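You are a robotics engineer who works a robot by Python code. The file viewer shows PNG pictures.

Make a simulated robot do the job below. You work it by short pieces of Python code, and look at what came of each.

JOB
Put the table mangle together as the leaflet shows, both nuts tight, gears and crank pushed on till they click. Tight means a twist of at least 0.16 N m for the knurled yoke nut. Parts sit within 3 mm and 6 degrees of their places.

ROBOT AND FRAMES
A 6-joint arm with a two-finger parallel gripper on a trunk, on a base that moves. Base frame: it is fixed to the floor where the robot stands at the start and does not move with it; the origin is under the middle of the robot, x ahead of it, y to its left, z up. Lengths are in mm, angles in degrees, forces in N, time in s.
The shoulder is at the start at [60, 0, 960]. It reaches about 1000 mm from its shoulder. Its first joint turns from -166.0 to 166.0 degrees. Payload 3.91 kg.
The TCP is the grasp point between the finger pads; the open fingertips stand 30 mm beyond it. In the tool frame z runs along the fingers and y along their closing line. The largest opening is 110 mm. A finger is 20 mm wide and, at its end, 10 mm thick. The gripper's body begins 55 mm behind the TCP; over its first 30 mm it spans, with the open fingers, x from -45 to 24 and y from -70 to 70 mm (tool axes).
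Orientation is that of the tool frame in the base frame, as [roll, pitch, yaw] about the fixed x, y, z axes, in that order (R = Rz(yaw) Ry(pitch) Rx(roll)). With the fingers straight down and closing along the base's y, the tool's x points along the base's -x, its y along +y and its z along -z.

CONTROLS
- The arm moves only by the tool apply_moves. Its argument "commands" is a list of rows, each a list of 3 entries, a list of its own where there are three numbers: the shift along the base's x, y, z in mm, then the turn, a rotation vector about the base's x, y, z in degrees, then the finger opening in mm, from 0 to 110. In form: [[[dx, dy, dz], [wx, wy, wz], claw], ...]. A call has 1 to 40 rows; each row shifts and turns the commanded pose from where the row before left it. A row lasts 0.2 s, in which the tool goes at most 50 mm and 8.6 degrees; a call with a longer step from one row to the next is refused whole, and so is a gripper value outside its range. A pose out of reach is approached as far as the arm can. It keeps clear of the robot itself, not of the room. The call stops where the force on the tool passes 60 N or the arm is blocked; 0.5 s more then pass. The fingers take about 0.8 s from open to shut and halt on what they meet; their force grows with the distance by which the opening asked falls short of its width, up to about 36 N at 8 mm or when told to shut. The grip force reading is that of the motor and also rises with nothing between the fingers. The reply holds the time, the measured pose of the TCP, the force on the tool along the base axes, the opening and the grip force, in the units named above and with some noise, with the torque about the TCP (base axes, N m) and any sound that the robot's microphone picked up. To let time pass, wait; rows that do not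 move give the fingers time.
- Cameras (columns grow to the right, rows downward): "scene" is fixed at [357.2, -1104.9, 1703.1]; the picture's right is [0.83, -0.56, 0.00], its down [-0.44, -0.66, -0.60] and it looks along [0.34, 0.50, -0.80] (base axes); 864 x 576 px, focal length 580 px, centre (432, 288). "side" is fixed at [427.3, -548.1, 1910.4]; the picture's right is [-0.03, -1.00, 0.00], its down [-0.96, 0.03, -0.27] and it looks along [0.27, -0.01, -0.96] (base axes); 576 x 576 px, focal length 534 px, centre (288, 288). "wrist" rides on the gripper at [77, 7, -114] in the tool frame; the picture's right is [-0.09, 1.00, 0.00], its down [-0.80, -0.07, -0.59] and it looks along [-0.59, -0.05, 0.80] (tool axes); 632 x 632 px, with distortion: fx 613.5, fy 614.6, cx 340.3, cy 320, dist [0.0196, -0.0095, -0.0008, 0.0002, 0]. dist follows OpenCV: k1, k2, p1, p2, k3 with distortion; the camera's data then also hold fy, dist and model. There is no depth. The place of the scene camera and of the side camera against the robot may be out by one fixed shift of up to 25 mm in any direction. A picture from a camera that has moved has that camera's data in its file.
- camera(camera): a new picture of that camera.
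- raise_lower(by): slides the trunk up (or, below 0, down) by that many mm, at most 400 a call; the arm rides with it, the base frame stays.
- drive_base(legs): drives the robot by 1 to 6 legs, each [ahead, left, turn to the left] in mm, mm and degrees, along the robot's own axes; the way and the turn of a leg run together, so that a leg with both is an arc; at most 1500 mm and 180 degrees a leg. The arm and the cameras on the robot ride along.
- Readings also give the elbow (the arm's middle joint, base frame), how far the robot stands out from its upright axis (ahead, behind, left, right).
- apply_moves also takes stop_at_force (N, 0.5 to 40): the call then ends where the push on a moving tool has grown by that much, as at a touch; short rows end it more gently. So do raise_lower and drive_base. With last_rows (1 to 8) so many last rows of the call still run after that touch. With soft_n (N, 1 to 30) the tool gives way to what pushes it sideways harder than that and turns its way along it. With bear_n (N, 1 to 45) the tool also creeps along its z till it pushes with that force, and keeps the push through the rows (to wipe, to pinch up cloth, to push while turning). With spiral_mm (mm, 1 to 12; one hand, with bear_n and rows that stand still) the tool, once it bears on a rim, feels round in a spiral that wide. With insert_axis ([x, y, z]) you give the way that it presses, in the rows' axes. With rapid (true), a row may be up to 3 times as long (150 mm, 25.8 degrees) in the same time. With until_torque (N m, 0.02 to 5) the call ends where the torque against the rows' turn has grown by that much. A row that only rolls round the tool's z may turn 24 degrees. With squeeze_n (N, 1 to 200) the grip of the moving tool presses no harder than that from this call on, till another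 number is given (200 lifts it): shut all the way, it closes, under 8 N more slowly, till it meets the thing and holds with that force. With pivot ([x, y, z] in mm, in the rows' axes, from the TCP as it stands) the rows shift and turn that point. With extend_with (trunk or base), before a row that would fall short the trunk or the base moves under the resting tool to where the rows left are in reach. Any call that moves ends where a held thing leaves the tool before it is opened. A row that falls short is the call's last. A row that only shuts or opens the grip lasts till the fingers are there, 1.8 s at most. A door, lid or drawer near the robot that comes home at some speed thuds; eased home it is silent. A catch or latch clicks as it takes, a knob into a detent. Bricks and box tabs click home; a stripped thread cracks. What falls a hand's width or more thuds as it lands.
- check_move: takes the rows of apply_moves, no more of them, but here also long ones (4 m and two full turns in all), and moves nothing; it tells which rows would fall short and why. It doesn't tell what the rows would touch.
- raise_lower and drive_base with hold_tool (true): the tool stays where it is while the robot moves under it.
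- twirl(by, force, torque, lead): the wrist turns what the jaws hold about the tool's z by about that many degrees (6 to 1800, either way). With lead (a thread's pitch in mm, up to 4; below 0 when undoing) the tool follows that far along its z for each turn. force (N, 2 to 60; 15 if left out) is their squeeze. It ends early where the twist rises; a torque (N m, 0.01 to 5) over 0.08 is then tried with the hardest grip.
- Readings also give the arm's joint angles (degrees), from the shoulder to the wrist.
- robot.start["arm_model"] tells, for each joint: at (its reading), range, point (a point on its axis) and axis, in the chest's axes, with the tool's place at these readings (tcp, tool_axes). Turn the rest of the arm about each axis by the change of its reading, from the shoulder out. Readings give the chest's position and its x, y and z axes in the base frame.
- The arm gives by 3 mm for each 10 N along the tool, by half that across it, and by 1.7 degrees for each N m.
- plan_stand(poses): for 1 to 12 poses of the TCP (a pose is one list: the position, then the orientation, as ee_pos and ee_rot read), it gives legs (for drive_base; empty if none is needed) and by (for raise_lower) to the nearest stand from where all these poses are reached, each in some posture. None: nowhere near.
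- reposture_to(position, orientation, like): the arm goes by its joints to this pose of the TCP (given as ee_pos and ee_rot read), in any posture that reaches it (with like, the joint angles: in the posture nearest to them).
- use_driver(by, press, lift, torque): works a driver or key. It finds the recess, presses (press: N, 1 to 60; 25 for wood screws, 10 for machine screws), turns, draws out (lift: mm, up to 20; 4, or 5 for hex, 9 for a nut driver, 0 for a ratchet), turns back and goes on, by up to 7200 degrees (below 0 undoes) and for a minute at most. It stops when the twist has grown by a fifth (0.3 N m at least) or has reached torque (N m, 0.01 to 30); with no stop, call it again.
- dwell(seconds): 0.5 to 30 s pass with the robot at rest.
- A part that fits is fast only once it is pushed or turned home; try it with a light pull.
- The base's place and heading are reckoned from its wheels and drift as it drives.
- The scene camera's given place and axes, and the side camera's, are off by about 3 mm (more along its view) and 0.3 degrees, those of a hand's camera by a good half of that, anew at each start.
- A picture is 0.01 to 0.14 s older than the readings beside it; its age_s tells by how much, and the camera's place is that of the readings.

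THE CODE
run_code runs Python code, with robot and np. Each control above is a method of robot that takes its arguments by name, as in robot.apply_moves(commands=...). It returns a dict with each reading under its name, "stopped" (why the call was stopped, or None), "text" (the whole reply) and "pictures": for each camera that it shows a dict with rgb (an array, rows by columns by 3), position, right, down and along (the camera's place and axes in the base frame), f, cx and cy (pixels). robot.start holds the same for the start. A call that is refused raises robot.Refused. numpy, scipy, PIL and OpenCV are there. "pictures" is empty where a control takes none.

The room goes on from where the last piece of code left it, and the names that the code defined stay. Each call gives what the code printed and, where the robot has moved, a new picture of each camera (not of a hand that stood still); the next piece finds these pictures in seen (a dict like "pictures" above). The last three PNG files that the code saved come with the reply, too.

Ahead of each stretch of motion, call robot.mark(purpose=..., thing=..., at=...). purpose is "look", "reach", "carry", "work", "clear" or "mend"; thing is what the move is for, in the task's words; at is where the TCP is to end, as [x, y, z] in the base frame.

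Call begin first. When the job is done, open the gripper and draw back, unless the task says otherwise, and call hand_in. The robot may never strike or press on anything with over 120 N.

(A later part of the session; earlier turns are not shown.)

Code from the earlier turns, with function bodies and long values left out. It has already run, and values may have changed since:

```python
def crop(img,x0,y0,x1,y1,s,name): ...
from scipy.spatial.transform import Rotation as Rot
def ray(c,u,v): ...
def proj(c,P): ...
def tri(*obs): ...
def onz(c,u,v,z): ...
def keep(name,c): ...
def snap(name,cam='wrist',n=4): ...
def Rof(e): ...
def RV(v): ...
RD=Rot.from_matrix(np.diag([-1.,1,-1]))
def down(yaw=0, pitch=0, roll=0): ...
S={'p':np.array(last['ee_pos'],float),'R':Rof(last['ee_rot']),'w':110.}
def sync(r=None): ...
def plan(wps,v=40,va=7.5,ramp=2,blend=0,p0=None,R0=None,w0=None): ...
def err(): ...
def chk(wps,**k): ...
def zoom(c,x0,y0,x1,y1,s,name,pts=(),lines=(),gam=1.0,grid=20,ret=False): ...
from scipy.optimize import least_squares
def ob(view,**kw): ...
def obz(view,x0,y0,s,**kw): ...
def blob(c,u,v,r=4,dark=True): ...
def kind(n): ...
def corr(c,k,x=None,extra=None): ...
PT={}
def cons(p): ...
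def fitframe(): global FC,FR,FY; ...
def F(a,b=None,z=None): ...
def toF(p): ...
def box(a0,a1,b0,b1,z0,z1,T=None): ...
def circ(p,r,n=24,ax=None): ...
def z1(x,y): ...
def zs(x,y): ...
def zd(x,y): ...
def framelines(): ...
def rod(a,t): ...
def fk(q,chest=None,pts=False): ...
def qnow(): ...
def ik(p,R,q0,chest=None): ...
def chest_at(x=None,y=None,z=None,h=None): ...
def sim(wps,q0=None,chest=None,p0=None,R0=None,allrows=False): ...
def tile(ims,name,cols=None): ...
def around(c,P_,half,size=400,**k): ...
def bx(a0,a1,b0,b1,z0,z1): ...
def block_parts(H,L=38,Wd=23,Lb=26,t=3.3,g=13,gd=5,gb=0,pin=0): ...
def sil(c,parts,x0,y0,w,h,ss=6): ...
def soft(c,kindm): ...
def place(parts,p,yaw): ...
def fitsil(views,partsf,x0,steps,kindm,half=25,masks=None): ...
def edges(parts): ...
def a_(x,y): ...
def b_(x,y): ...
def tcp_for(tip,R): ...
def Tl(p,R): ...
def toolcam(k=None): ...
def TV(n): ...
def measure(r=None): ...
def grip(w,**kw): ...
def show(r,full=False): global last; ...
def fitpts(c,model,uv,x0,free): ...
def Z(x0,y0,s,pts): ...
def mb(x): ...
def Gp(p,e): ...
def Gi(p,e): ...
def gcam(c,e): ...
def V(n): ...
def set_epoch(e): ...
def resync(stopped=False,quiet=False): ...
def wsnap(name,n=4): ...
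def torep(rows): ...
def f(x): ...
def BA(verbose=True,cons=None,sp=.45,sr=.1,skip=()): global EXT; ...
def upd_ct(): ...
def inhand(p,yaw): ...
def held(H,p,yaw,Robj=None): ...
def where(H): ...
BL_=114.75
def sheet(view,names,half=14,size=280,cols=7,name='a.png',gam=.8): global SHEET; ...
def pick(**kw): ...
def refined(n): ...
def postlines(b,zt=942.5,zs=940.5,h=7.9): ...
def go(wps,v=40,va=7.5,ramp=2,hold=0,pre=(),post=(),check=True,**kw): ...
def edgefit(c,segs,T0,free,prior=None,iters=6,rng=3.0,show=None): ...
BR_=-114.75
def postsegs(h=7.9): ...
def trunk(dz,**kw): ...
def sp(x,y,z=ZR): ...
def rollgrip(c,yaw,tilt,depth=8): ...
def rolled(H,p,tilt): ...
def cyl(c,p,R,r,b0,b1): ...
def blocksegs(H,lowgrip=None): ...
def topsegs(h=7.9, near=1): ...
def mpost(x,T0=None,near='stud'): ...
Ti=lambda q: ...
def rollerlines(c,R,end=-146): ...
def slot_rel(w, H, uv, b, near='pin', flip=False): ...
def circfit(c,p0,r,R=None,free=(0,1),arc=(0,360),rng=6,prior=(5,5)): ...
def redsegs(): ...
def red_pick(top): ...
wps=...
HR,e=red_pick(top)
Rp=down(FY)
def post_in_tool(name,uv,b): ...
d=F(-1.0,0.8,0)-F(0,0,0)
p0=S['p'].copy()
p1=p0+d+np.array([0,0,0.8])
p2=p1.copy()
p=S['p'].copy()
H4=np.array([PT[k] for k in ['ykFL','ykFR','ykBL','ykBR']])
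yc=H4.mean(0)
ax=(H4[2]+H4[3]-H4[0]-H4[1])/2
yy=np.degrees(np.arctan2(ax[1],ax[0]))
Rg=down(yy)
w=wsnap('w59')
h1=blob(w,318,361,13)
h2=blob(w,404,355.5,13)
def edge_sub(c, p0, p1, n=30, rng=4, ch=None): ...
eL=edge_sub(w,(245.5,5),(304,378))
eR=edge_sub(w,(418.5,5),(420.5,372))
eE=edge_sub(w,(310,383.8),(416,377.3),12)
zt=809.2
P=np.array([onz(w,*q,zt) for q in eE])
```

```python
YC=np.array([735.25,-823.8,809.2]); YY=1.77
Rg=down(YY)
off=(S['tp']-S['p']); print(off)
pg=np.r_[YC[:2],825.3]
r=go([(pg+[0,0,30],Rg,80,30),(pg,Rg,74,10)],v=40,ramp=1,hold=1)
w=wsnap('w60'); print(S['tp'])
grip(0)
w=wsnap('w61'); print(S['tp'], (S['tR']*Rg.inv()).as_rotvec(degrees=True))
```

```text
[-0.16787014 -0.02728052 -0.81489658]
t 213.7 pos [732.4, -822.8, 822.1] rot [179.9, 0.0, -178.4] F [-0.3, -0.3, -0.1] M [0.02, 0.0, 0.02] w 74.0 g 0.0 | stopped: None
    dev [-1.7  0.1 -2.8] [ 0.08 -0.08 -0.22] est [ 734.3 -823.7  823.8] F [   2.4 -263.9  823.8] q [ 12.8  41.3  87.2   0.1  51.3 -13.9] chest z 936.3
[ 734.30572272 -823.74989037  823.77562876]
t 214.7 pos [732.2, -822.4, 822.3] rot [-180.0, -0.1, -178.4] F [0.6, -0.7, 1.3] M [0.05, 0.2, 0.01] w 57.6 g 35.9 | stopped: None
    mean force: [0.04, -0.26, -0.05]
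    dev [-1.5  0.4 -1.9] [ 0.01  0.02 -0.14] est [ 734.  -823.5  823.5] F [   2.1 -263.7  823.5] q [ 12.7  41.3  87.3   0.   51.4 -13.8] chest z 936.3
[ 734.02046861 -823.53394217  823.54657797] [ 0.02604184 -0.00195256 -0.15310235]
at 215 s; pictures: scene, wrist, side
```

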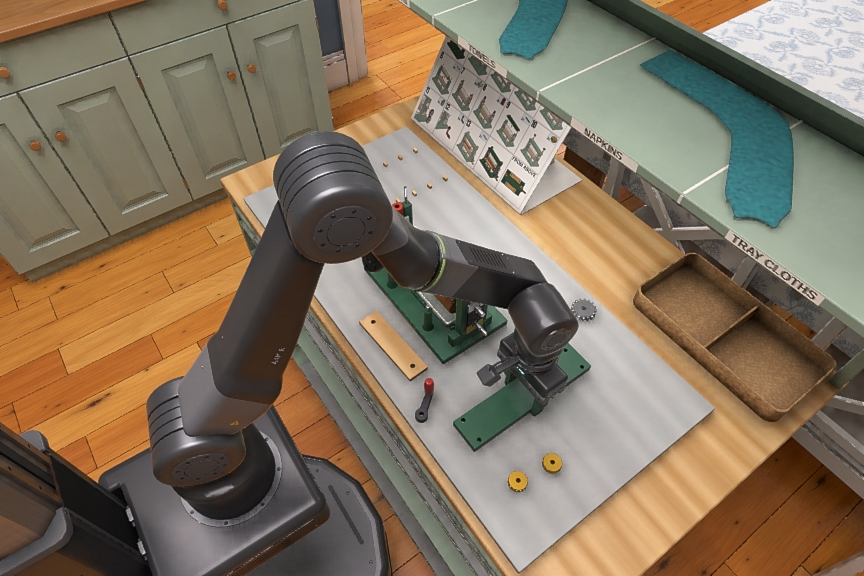

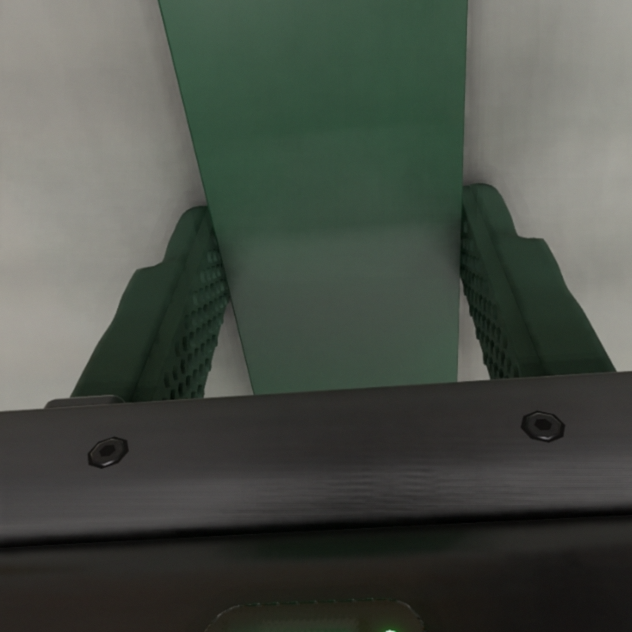

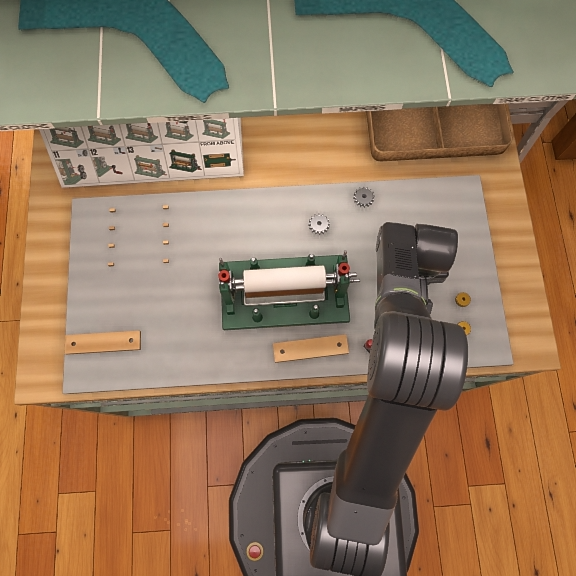

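```python
def yoke_inhand(name,zt=None):
    t=TV(name)
    eL=edge_sub(t,(160,5),(203,180),14,6); eL2=edge_sub(t,(235,315),(253,390),6,6); eR=edge_sub(t,(468,5),(464,170),14,6); eR2=edge_sub(t,(460.5,300),(458.5,376),6,6)
    EL=np.r_[eL,eL2]; ER=np.r_[eR,eR2]
    def pts(E,z,pitch):
        out=[]
        for q in E:
            d=ray(t,*q); o=np.array(t['position'])
            s=(z+pitch*o[0]-o[2])/(d[2]-pitch*d[0]); out.append(o+s*d)
        return np.array(out)
    def res(x):
        y0,k,z,pitch=x
        A=pts(EL,z,pitch);B=pts(ER,z,pitch)
        return np.r_[A[:,1]-(y0-29.13+k*A[:,0]),B[:,1]-(y0+29.13+k*B[:,0])]
    s=least_squares(res,[0,0,14,0],loss='soft_l1',f_scale=0.1)
    print('y0 %.2f yaw %.2f ztop %.2f pitch %.2f rms %.3f'%(s.x[0],np.degrees(s.x[1]),s.x[2],np.degrees(s.x[3]),np.sqrt(np.mean(s.fun**2))))
    return s.x
xy=yoke_inhand('w61')
HY=inhand(YC,YY); print(HY[0],(RD*HY[1]).as_rotvec(degrees=True))
Rp=down(FY-90)
tg=F(1.0,-0.7,1005.5)-Rp.apply(HY[0])
p=S['p'].copy()
wps=[(p+[0,0,25],None,None,14),(p+[0,0,110],down(-8),None),(np.array([733,-800,1010.]),down(-25),None),(np.array([728,-690,1040.]),down(-58),None),(tg+[0,-12,14],down(FY-88),None),(tg,Rp,None,10)]
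print(tg)
print(sim(wps,qnow(),last['chest'] if 'chest' in last else None,S['p'],S['R']) if False else '')
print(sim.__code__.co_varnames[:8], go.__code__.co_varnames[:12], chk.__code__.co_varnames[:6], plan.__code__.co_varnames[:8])
```

```text
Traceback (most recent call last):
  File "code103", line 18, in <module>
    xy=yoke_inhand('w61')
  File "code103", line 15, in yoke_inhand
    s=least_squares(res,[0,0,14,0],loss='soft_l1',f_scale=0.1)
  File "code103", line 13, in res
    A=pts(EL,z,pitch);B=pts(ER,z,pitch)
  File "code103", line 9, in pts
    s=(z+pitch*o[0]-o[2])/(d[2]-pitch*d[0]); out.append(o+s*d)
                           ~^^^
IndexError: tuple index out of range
at 215 s; pictures: none, as the robot has not moved
```

```python
print(ray(TV('w61'),300,200))
def yoke_inhand(name):
    t=TV(name)
    eL=edge_sub(t,(160,5),(203,180),14,6); eL2=edge_sub(t,(235,315),(253,390),6,6); eR=edge_sub(t,(468,5),(464,170),14,6); eR2=edge_sub(t,(460.5,300),(458.5,376),6,6)
    EL=[ray(t,*q) for q in np.r_[eL,eL2]]; ER=[ray(t,*q) for q in np.r_[eR,eR2]]
    def pts(E,z,pitch):
        out=[]
        for o,d in E:
            s=(z+pitch*o[0]-o[2])/(d[2]-pitch*d[0]); out.append(o+s*d)
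        return np.array(out)
    def res(x):
        y0,k,z,pitch=x
        A=pts(EL,z,pitch);B=pts(ER,z,pitch)
        return np.r_[A[:,1]-(y0-29.13+k*A[:,0]),B[:,1]-(y0+29.13+k*B[:,0])]
    s=least_squares(res,[0,0,14,0],loss='soft_l1',f_scale=0.1)
    print('y0 %.2f yaw %.2f ztop %.2f pitch %.2f rms %.3f'%(s.x[0],np.degrees(s.x[1]),s.x[2],np.degrees(s.x[3]),np.sqrt(np.mean(s.fun**2))))
    return s.x
xy=yoke_inhand('w61')
HY=inhand(YC,YY); print(HY[0],(RD*HY[1]).as_rotvec(degrees=True))
Rp=down(FY-90)
tg=F(1.0,-0.7,1005.5)-Rp.apply(HY[0])
print(tg)
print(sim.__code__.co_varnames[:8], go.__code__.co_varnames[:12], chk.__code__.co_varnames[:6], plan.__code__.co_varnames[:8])
```

```text
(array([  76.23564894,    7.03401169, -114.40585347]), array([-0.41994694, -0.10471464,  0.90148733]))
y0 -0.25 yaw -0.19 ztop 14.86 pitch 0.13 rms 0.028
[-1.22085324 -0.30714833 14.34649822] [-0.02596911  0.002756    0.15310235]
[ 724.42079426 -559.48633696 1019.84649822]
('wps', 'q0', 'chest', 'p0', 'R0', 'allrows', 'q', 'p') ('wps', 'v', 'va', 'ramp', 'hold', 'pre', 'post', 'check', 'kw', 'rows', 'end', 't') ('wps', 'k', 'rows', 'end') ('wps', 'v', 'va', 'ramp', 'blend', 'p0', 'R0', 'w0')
at 215 s; pictures: none, as the robot has not moved
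```

```python
Rp=down(FY-90-0.17)
tg=F(1.0,-0.7,1005.5)-Rp.apply(HY[0])
robot.mark(purpose="carry",thing="yoke",at=[float(tg[0]),float(tg[1]),978])
p=S['p'].copy()
wps=[(p+[0,0,22],None,None,14),(p+[0,-2,110],down(-6),None),(np.array([733,-812,1015.]),down(-22),None),(np.array([728,-700,1048.]),down(-55),None),(tg+[0,-14,18],down(FY-87),None),(tg,Rp,None,9)]
r=go(wps,v=38,hold=2)
w=wsnap('w62')
c=snap('side_y2','side',5); c2=snap('scene_y2','scene',5)
print(toF(where(HY)[0]))
xy=yoke_inhand('w62')
```

```text
t 218.8 pos [723.3, -557.9, 1017.7] rot [-180.0, 0.2, 92.0] F [0.3, -0.1, -6.4] M [0.04, 0.01, 0.0] w 57.6 g 35.5 | stopped: None
    mean force: [-0.21, 0.03, -6.54]
    dev [-0.1  1.1 -2. ] [-0.19  0.02  0.2 ] est [ 724.4 -558.9 1018.7] F [   1.3    1.1 1018.7] q [-19.2  23.7  78.9  -0.2  77.5 107.8] chest z 936.3
[   0.96582247   -0.13079935 1004.39955176]
y0 -0.28 yaw -0.15 ztop 15.11 pitch -0.03 rms 0.256
at 219 s; pictures: scene, wrist, side
```

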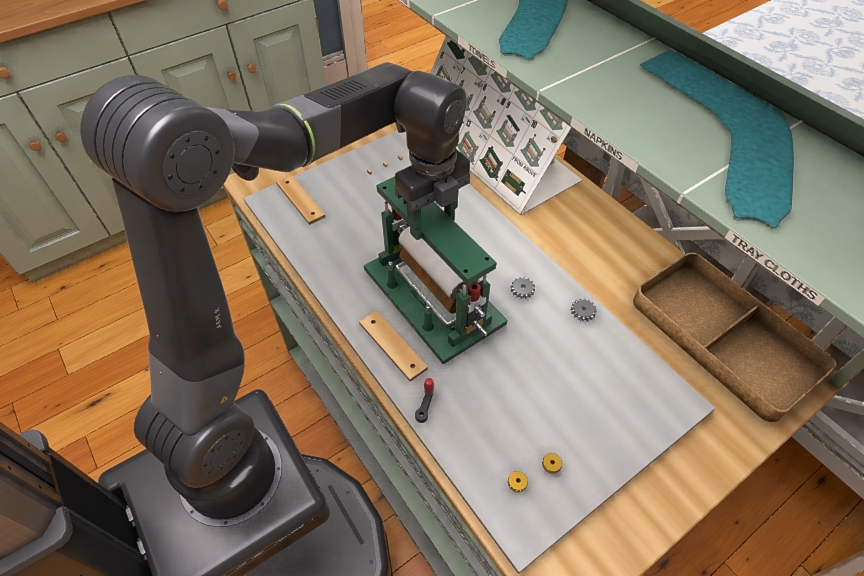

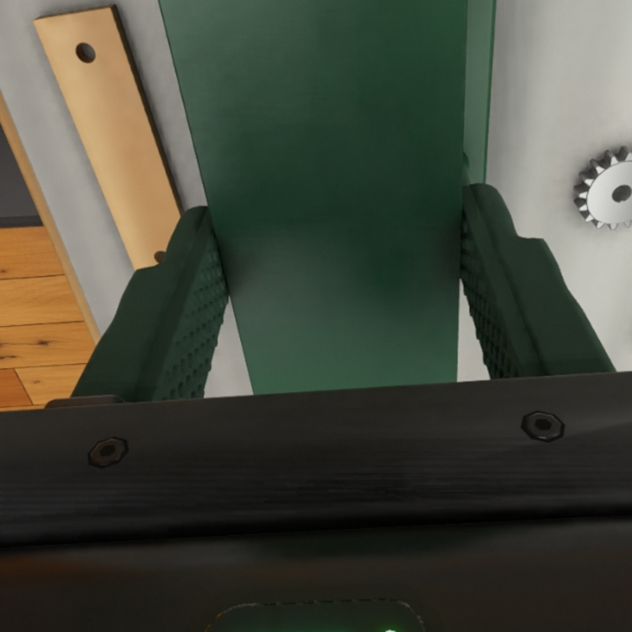

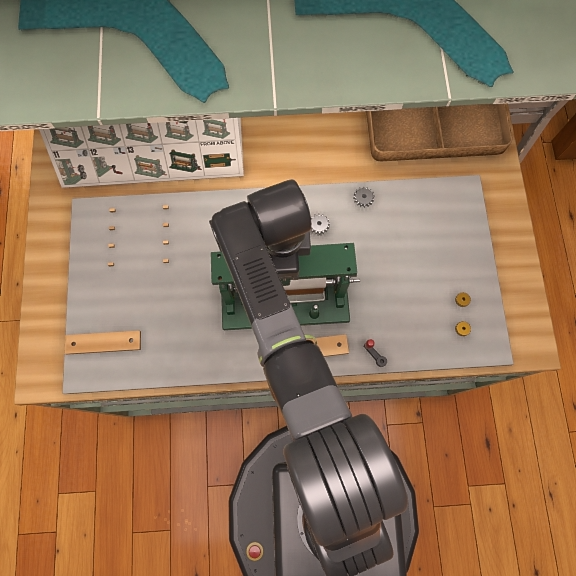

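```python
cs=corr(c,'side'); cc=corr(c2,'scene'); s0=corr(V('side_y'),'side') if False else None
sy=V('side_y'); cy=V('scene_y'); sy2=V('side_y2'); cy2=V('scene_y2')
print(sy2['position'],cs['position'])
holes=[F(a,b,1004.4) for a in(-21,21) for b in (BL_,BR_)]
studs=[F(a,b,968.7 if a<0 else 982.4) for a in(-21,21) for b in (BL_,BR_)]
ims=[]
for v,P in ((sy2,holes),(sy,studs)):
    for x0,y0 in ((200,240),(325,235)):
        ims.append(zoom(v,x0,y0,x0+45,y0+55,9,'t.png',pts=P,ret=True))
tile(ims,'z1.png') if False else None
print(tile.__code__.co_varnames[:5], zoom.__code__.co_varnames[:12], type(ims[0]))
from PIL import Image
def cat(ims,name,nc=None):
    nc=nc or len(ims); W=max(i.size[0] for i in ims); Hh=max(i.size[1] for i in ims); nr=(len(ims)+nc-1)//nc
    o=Image.new('RGB',(W*nc,Hh*nr))
    for k,i in enumerate(ims): o.paste(i,((k%nc)*W,(k//nc)*Hh))
    o.save(name)
cat(ims,'z1.png',2)
```

```text
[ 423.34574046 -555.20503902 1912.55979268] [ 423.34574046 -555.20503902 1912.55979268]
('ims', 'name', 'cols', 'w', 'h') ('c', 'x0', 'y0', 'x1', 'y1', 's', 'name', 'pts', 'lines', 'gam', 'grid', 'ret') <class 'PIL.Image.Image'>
at 219 s; pictures: z1.png
```

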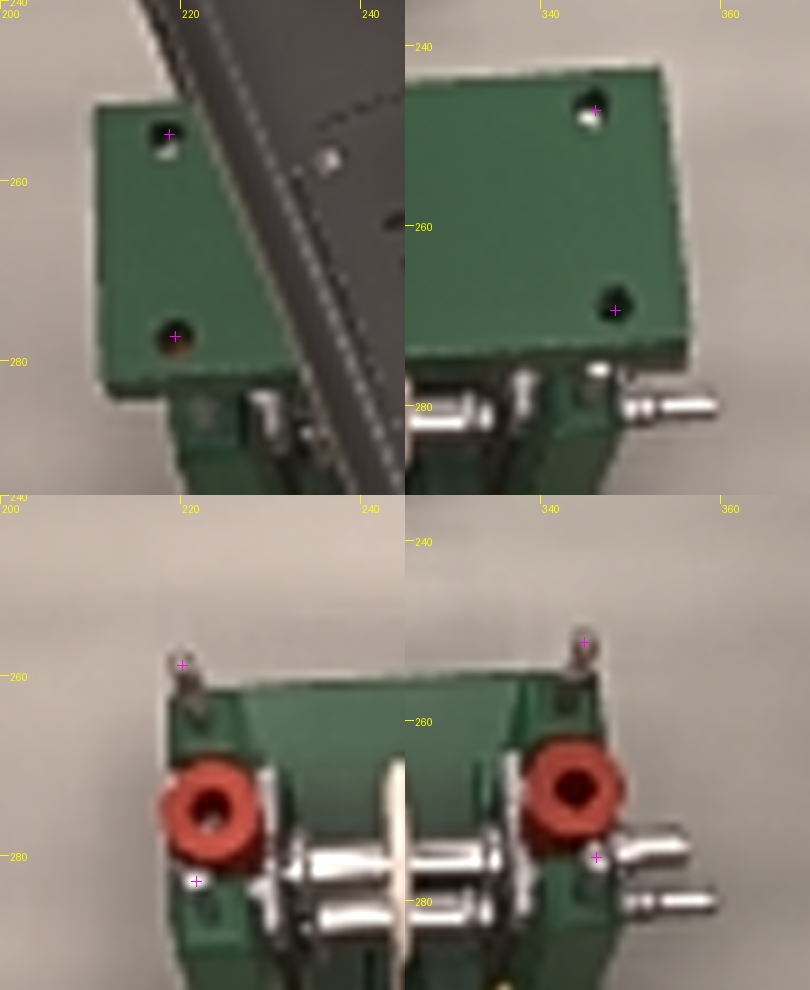

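```python
def line_pts(c,P0,P1,n=20,rng=2.5,ch=None):
    E=edge_sub(c,proj(c,np.array([P0]))[0],proj(c,np.array([P1]))[0],n,rng,ch)
    return np.array([toF(np.array(onz_(c,q,P0[2]))) for q in E])
def onz_(c,q,z):
    o,d=ray(c,*q); return o+d*(z-o[2])/d[2]
zt=1004.2
for nm,v in (('side',sy2),('scene',cy2)):
    print(nm)
    if nm=='side':
        L=[('rear R',(29.1,-40),(29.1,-125)),('rear L',(29.1,112),(29.1,127)),('endR',(-25,-129.5),(25,-129.5)),('endL',(-25,129.5),(25,129.5))]
    else:
        L=[('rear R',(29.1,-20),(29.1,-125)),('endL',(-25,129.5),(0,129.5)),]
    for n,p0,p1 in L:
        P=line_pts(v,F(*p0,zt),F(*p1,zt),12)
        print(n,P.mean(0).round(2),P[[0,-1]].round(1).tolist())
print('base plate, side')
for n,p0,p1 in [('rear',(74,-100),(74,-70)),('rear',(74,-45),(74,45)),('rear',(74,70),(74,100))]:
    P=line_pts(sy,F(*p0,814),F(*p1,814),12); print(n,P.mean(0).round(2))
print('base plate, wrist')
P=line_pts(w,F(74,25,814),F(74,-45,814),12,7); print(P.round(1))
print('yoke edge, wrist')
for s in (-1,1):
    P=line_pts(w,F(s*29.1+1,52,1003.7),F(s*29.1+1,14,1003.7),6,7); print(P.round(2)[[0,2,-1]])
ims=[zoom(cy2,x0,y0,x0+60,y0+50,8,'t.png',pts=holes,ret=True) for x0,y0 in ((365,170),(448,245))]
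ims+=[zoom(cy,x0,y0,x0+60,y0+50,8,'t.png',pts=studs,ret=True) for x0,y0 in ((365,170),(448,255))]
cat(ims,'z1.png',2)
```

```text
side
Traceback (most recent call last):
  File "code107", line 14, in <module>
    P=line_pts(v,F(*p0,zt),F(*p1,zt),12)
  File "code107", line 2, in line_pts
    E=edge_sub(c,proj(c,np.array([P0]))[0],proj(c,np.array([P1]))[0],n,rng,ch)
  File "code101", line 8, in edge_sub
    p0=np.array(p0,float);p1=np.array(p1,float); d=(p1-p0)/np.linalg.norm(p1-p0); nn=np.array([-d[1],d[0]])
                                                                                                ~^^^
IndexError: invalid index to scalar variable.
at 219 s; pictures: none, as the robot has not moved
```

```python
def pj(c,P): return np.array(proj(c,np.array(P))).reshape(-1,2)
def line_pts(c,P0,P1,n=20,rng=2.5,ch=None):
    q=pj(c,[P0,P1]); E=edge_sub(c,q[0],q[1],n,rng,ch)
    return np.array([toF(np.array(onz_(c,q,P0[2]))) for q in E])
zt=1004.2
for nm,v in (('side',sy2),('scene',cy2)):
    print(nm)
    if nm=='side':
        L=[('rear R',(29.1,-50),(29.1,-125)),('rear L',(29.1,114),(29.1,127)),('endR',(-25,-129.5),(25,-129.5)),('endL',(-25,129.5),(25,129.5))]
    else:
        L=[('rear R',(29.1,-60),(29.1,-125)),('endL',(-25,129.5),(0,129.5)),]
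    for n,p0,p1 in L:
        P=line_pts(v,F(*p0,zt),F(*p1,zt),12)
        print(n,P.mean(0).round(2),P[[0,-1]].round(1).tolist())
print('base plate, side')
for n,p0,p1 in [('rear',(74,-100),(74,-70)),('rear',(74,-45),(74,45)),('rear',(74,70),(74,100))]:
    P=line_pts(sy,F(*p0,814),F(*p1,814),12); print(n,P.mean(0).round(2))
print('base plate, wrist')
P=line_pts(w,F(74,25,814),F(74,-45,814),12,7); print(P.round(1))
print('yoke edge, wrist')
for s in (-1,1):
    P=line_pts(w,F(s*29.1+1,52,1003.7),F(s*29.1+1,14,1003.7),6,7); print(P.round(2)[[0,2,-1]])
ims=[zoom(cy2,x0,y0,x0+60,y0+50,8,'t.png',pts=holes,ret=True) for x0,y0 in ((365,170),(448,245))]
ims+=[zoom(cy,x0,y0,x0+60,y0+50,8,'t.png',pts=studs,ret=True) for x0,y0 in ((365,170),(448,255))]
cat(ims,'z1.png',2)
```

```text
side
rear R [  29.69  -87.5  1004.2 ] [[29.7, -50.0, 1004.2], [29.7, -125.0, 1004.2]]
rear L [  28.18  120.48 1004.2 ] [[28.0, 114.0, 1004.2], [28.3, 127.0, 1004.2]]
endR [  -0.12 -129.21 1004.2 ] [[-25.0, -129.0, 1004.2], [25.0, -129.0, 1004.2]]
endL [  -0.09  130.05 1004.2 ] [[-25.0, 130.0, 1004.2], [25.0, 129.7, 1004.2]]
scene
rear R [  29.41  -92.75 1004.2 ] [[29.1, -60.0, 1004.2], [29.6, -124.9, 1004.2]]
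endL [ -12.71  128.85 1004.2 ] [[-25.2, 128.8, 1004.2], [-0.2, 128.8, 1004.2]]
base plate, side
rear [ 73.16 -84.98 814.  ]
rear [ 73.24   0.03 814.  ]
rear [ 72.99  84.99 814.  ]
base plate, wrist
[[ 77.2  24.5 814. ]
 [ 74.9  19.3 814. ]
 [ 74.9  13.5 814. ]
 [ 75.    7.7 814. ]
 [ 74.9   1.6 814. ]
 [ 74.9  -4.5 814. ]
 [ 74.8 -10.8 814. ]
 [ 74.9 -17.3 814. ]
 [ 74.9 -24.  814. ]
 [ 74.8 -30.9 814. ]
 [ 74.7 -37.9 814. ]
 [ 74.6 -45.1 814. ]]
yoke edge, wrist
[[ -28.06   52.01 1003.7 ]
 [ -28.06   38.38 1003.7 ]
 [ -27.76   14.06 1003.7 ]]
[[  30.04   52.01 1003.7 ]
 [  30.11   38.41 1003.7 ]
 [  30.19   13.99 1003.7 ]]
at 219 s; pictures: z1.png
```

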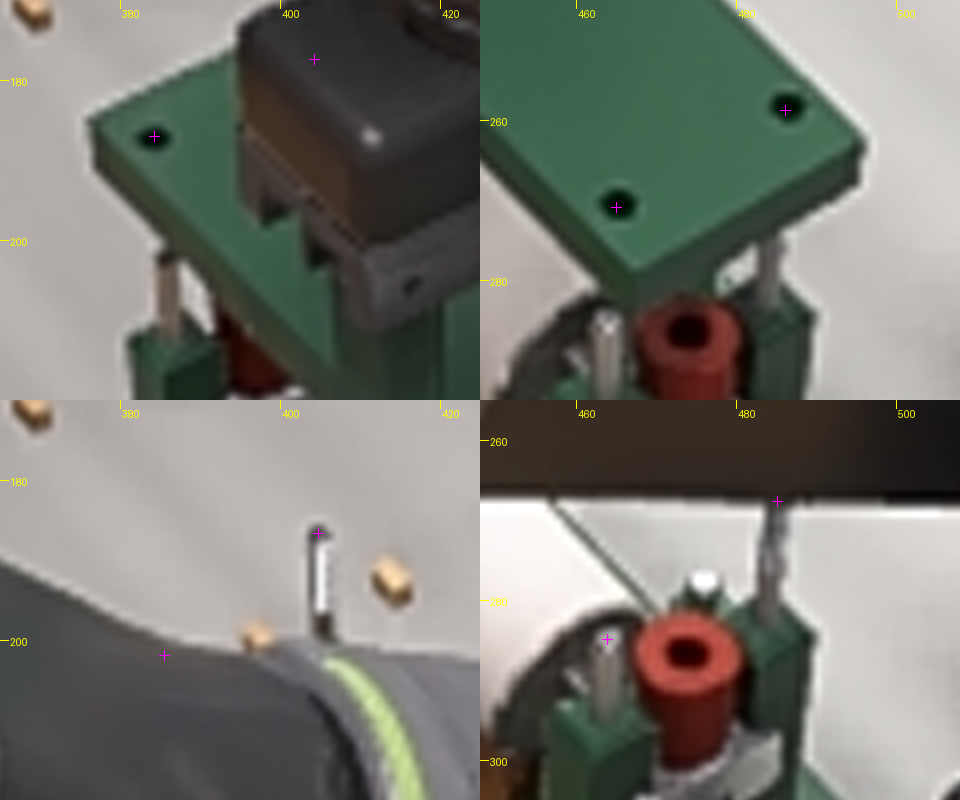

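```python
p0=S['p'].copy(); R1=RV([0,0,-0.35])*S['R'] if False else Rot.from_rotvec([0,0,-0.35],degrees=True)*S['R']
p1=p0+[0,0,-2.0]; p2=p0+[0,0,-12]; p3=p0+[0,0,-45]
r=go([(p1,R1,None,2),(p2,R1,None,3),(p3,R1,None,4.5)],stop_at_force=14)
print(toF(where(HY)[0]))
c=snap('side_y3','side',3); c2=snap('scene_y3','scene',3)
zoom(V('scene_y3'),350,160,530,340,5,'z1.png')
```

```text
t 221.7 pos [723.4, -557.8, 977.1] rot [-179.9, 0.1, 91.6] F [-3.1, 0.7, 1.9] M [0.07, 0.0, 0.32] w 57.6 g 36.6 | stopped: None
    dev [0.2 0.2 3. ] [-0.06  0.06  0.17] est [ 724.5 -559.1  976. ] F [  1.4   0.9 976. ] q [-19.   26.   82.6  -0.1  71.4 107.9] chest z 936.5
[  1.0658029   -0.31958141 961.65217698]
at 222 s; pictures: scene, wrist, side, z1.png
```

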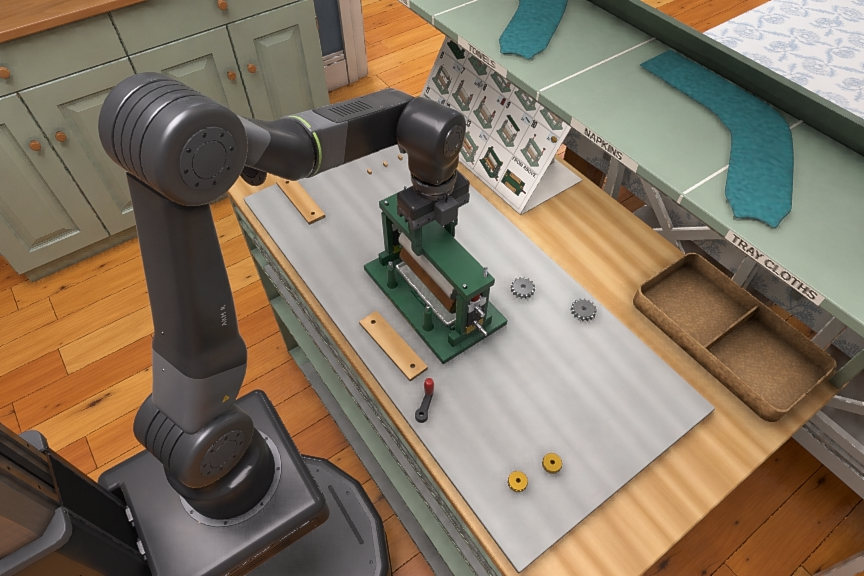

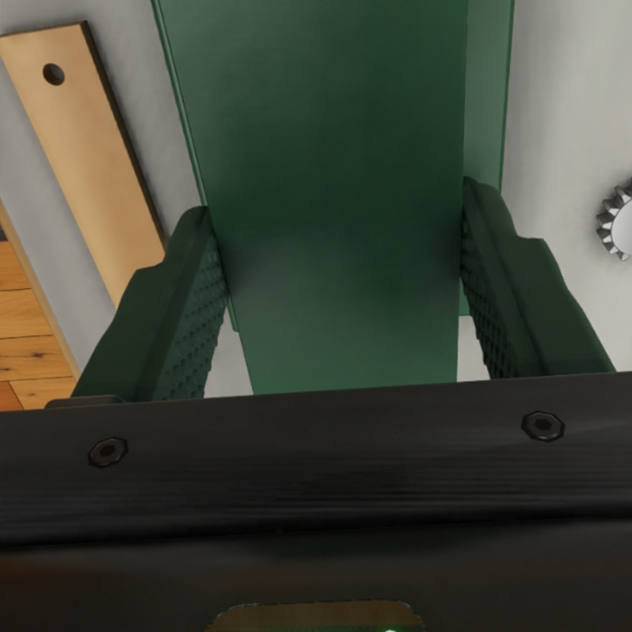

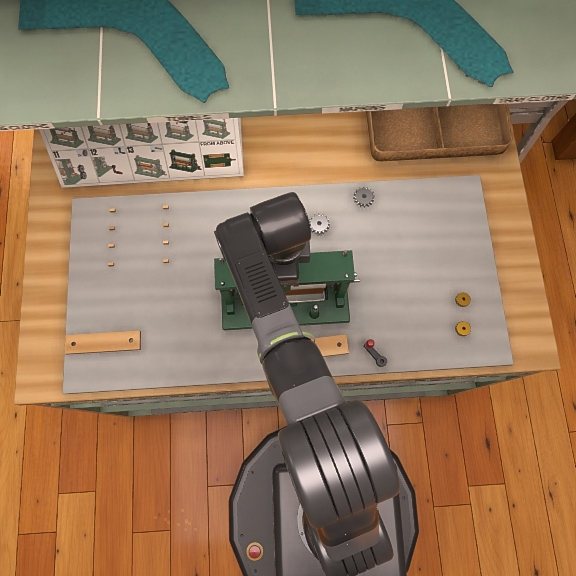

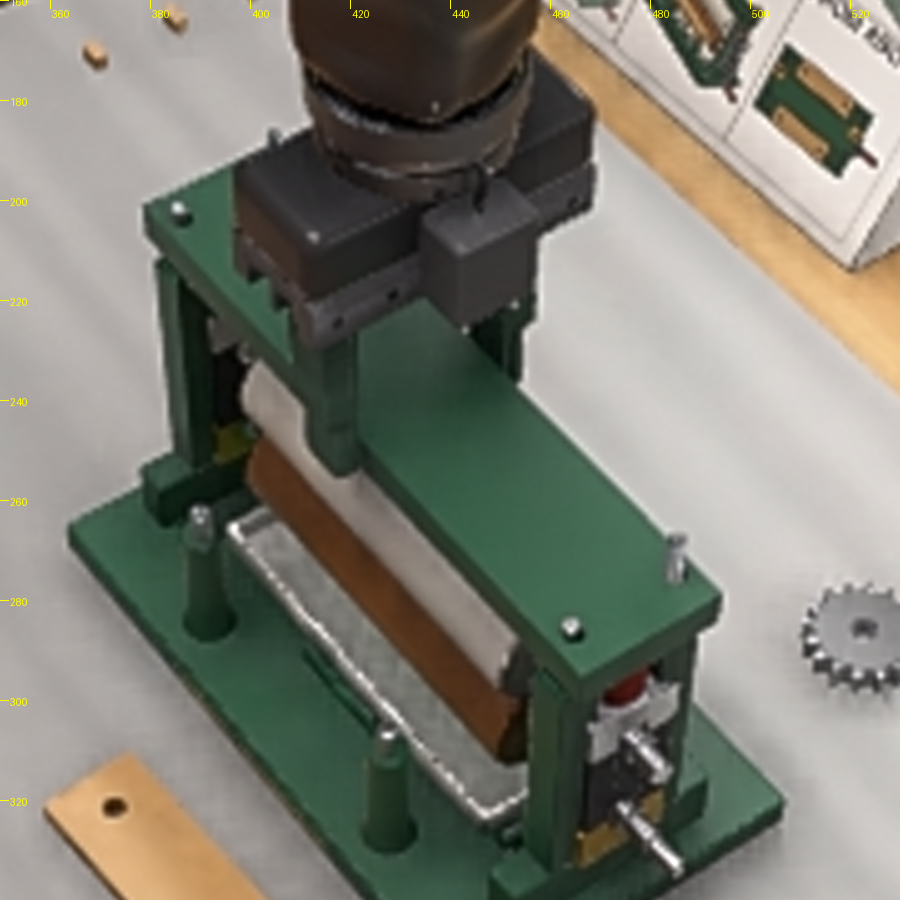

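```python
ims=[zoom(V('w56'),320,280,370,395,7,'t.png',ret=True,gam=0.7),zoom(V('w57'),325,280,375,395,7,'t.png',ret=True,gam=0.7),zoom(V('w59'),0,0,60,85,7,'t.png',ret=True)]
cat(ims,'z1.png')
zoom(V('scene_y3'),495,440,575,500,11,'z2.png')
# which stored wrist views see the nuts?
for k in list(globals().get('VIEWS',{}).keys()): pass
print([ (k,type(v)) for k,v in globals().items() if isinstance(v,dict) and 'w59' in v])
```

```text
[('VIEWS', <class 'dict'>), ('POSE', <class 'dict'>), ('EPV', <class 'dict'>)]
at 222 s; pictures: z1.png, z2.png
```

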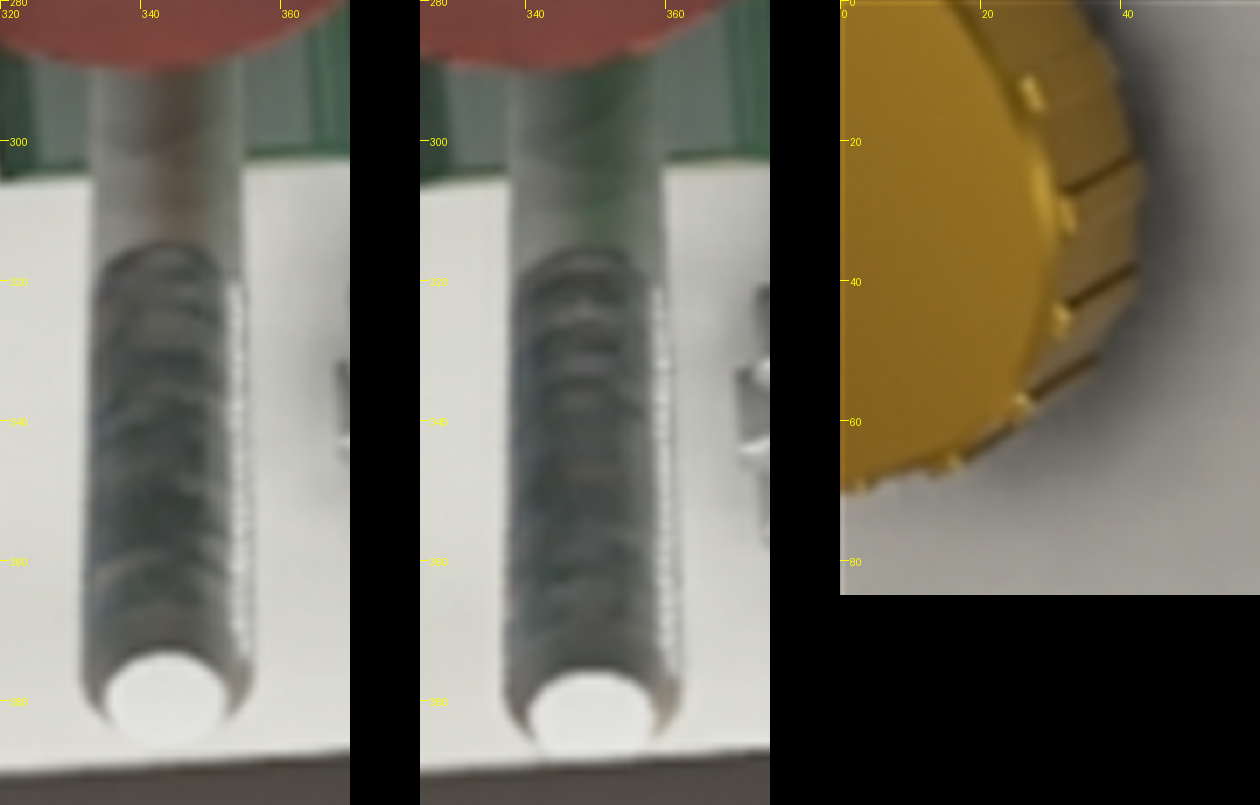

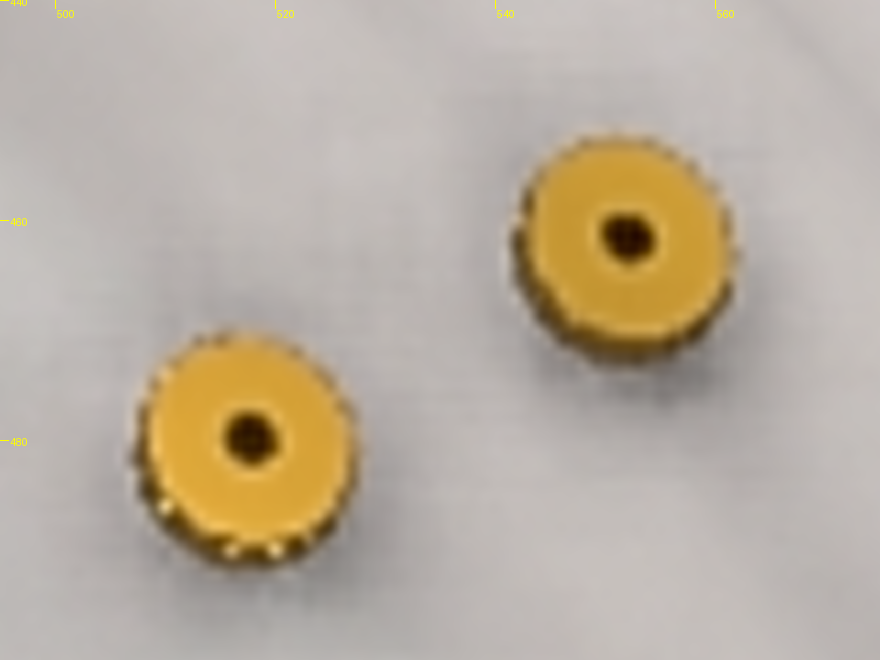

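```python
robot.mark(purpose="clear",thing="yoke",at=[724,-575,1025])
grip(72)
p=S['p'].copy()
n2=np.array(PT['nut2']); n1=np.array(PT['nut1']); print(n1,n2)
Rg=down(-8)
robot.mark(purpose="reach",thing="knurled yoke nut 1",at=[float(n2[0]),float(n2[1]),828])
r=go([(p+[0,0,22],None,72,14),(p+[0,-14,50],down(-85),70),(np.array([718,-720,1030.]),down(-55),60),(np.array([698,-915,945.]),down(-14),52),(np.r_[n2[:2],868],Rg,52,22)],v=45,hold=1)
w=wsnap('w63')
c=snap('side_y4','side',4); c2=snap('scene_y4','scene',4)
zoom(w,230,60,450,280,4,'z1.png')
```

```text
t 223.4 pos [723.6, -558.2, 977.1] rot [-179.9, 0.2, 91.4] F [-0.6, 0.7, 0.2] M [0.0, 0.01, 0.02] w 71.7 g 0.1 | stopped: None
    mean force: [-1.27, 0.71, -1.62]
    dev [ 0.3 -0.2  2.3] [-0.11  0.08  0.02] est [ 724.6 -559.3  976.3] F [  1.5   0.7 976.3] q [-18.9  25.9  82.6  -0.1  71.6 107.9] chest z 936.3
[ 630.96636938 -934.73156898  809.55580803] [ 694.21538943 -942.0952137   809.54976798]
t 228.2 pos [692.3, -940.9, 864.0] rot [-179.9, 0.1, 171.8] F [0.3, 0.2, 0.6] M [0.02, -0.05, -0.01] w 52.4 g 0.0 | stopped: None
    dev [-1.1 -0.6 -3.9] [-0.12 -0.09 -0.22] est [ 693.6 -942.4  865.9] F [ -42.2 -381.2  865.9] q [ 27.   39.2  82.4  -0.1  58.2 -18.1] chest z 935.8
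at 228 s; pictures: scene, wrist, side, z1.png
```

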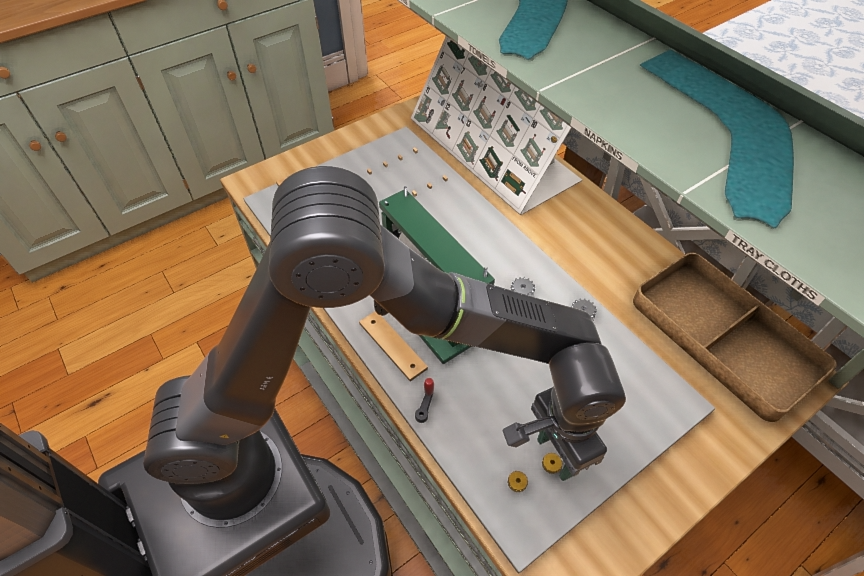

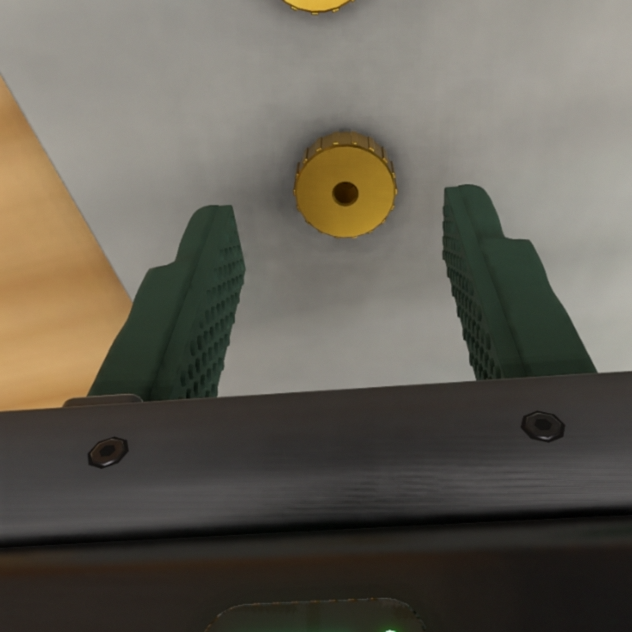

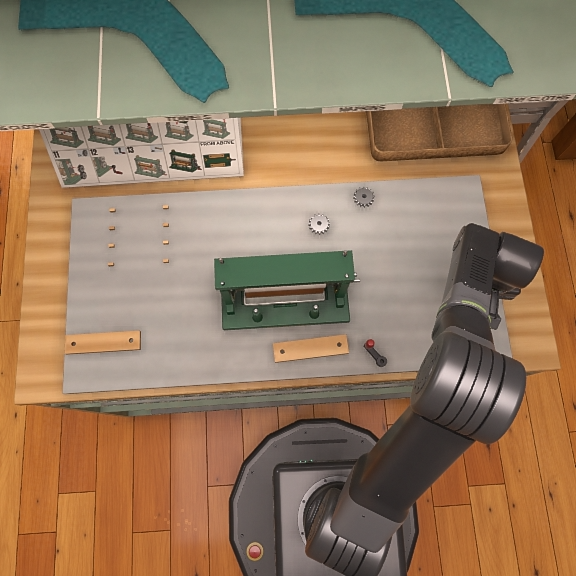

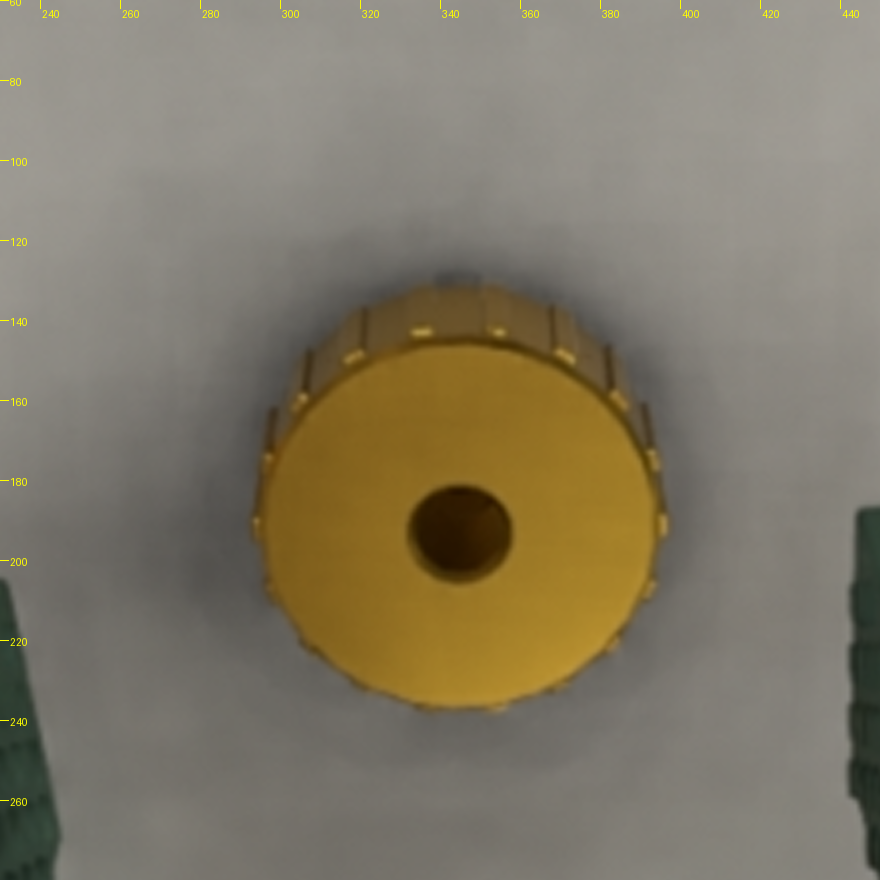

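```python
hc=np.array([345.0,193.4])
for z in (805,807.5,809.5,811):
    P=onz_(w,hc,z); L=onz_(w,(295.3,191),z); R_=onz_(w,(394.3,191),z); hl=onz_(w,(331.5,193.4),z); hr=onz_(w,(358.4,193.4),z)
    print(z,P.round(1),np.linalg.norm(L-R_).round(2),np.linalg.norm(hl-hr).round(2))
cy4=V('scene_y4'); sy4=V('side_y4')
print(tri([(w,hc),(V('scene_y3'),blob(V('scene_y3'),552,461.6,4))]) if False else '')
def tri2(obs):
    A=np.zeros((3,3));b=np.zeros(3)
    for c,uv in obs:
        o,d=ray(c,*uv); M=np.eye(3)-np.outer(d,d); A+=M; b+=M@o
    P=np.linalg.solve(A,b); return P,[ (pj(c,[P])[0]-np.array(uv)).round(2) for c,uv in obs]
s3=V('scene_y3'); d3=V('side_y3')
print(tri2([(w,hc),(s3,blob(s3,552,461.6,4)),(d3,blob(d3,463,299,3))]))
N=onz_(w,hc,809.5)
def ring(c0,r,n=40): 
    t=np.linspace(0,2*np.pi,n); return np.c_[c0[0]+r*np.cos(t),c0[1]+r*np.sin(t),np.full(n,c0[2])]
pts=np.r_[ring(N,15,24),ring(N-[0,0,10],15,24),ring(N-[0,0,17],7,16)]
zoom(w,280,110,410,250,6,'z1.png',pts=pts,gam=0.7)
```

```text
805 [ 698.1 -942.3  805. ] 30.39 8.28
807.5 [ 697.  -942.1  807.5] 29.96 8.16
809.5 [ 696.1 -941.8  809.5] 29.61 8.07
811 [ 695.4 -941.7  811. ] 29.35 8.0

(array([ 694.54587081, -941.87767528,  810.52185498]), [array([-1.29, -3.27]), array([ 0.28, -0.45]), array([ 0.03, -0.1 ])])
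at 228 s; pictures: z1.png
```

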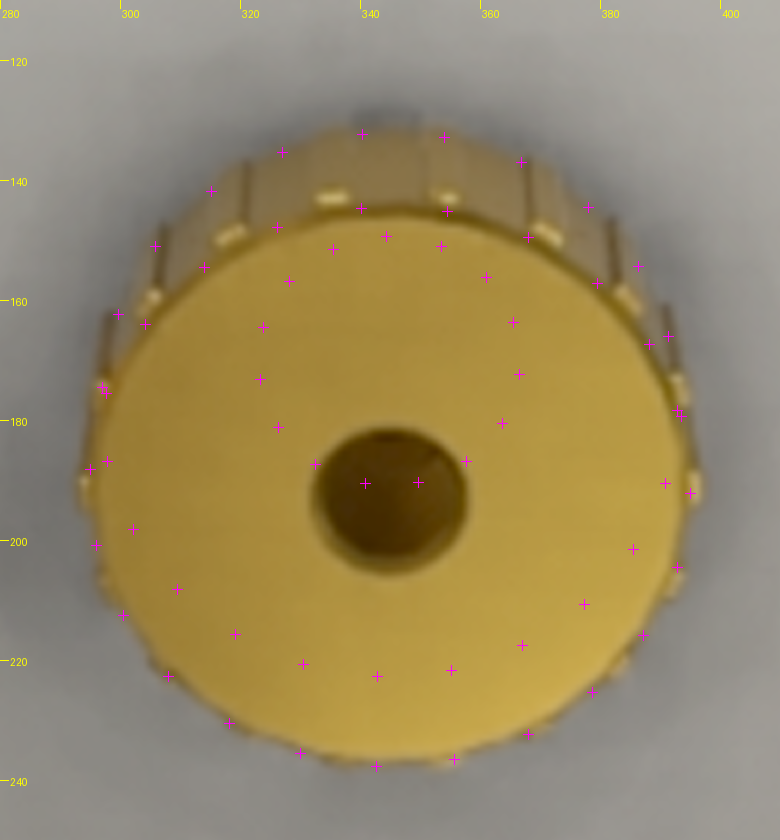

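```python
N=onz_(w,hc,810.0); print(N)
pg=np.r_[N[:2],828.0]
r=go([(pg+[0,0,10],Rg,46,15),(pg,Rg,42,8)],ramp=1,hold=1)
grip(0)
w=wsnap('w64')
def nutsegs_fit(name,guess):
    t=TV(name)
    # fit the top rim (r 14.85) and the hole (r 4.05) by picking edge points
    return t
zoom(w,250,170,430,350,5,'z1.png')
print(inhand(N,0)[0])
```

```text
[ 695.88768917 -941.79492553  810.        ]
t 229.7 pos [694.5, -940.8, 826.0] rot [179.8, -0.2, 171.7] F [-0.2, -0.3, -0.2] M [0.03, -0.02, -0.01] w 47.0 g 0.1 | stopped: None
    dev [-0.8  0.3 -0.9] [ 0.16  0.14 -0.31] est [ 695.4 -941.6  827.5] F [ -40.4 -380.5  827.5] q [ 26.8  42.7  83.5   0.   53.9 -18. ] chest z 935.8
t 230.5 pos [694.2, -940.5, 825.6] rot [179.9, -0.1, 171.7] F [0.0, -0.4, -0.2] M [0.01, 0.0, 0.03] w 28.9 g 36.1 | stopped: None
    mean force: [-0.08, -0.08, 0.38]
    dev [-0.5  0.4 -1.7] [ 0.08 -0.   -0.22] est [ 695.4 -941.5  826.8] F [ -40.4 -380.3  826.8] q [ 26.8  42.7  83.6   0.   53.7 -18. ] chest z 935.8
[-0.55469083 -0.24793977 16.82129773]
at 231 s; pictures: scene, wrist, side, z1.png
```

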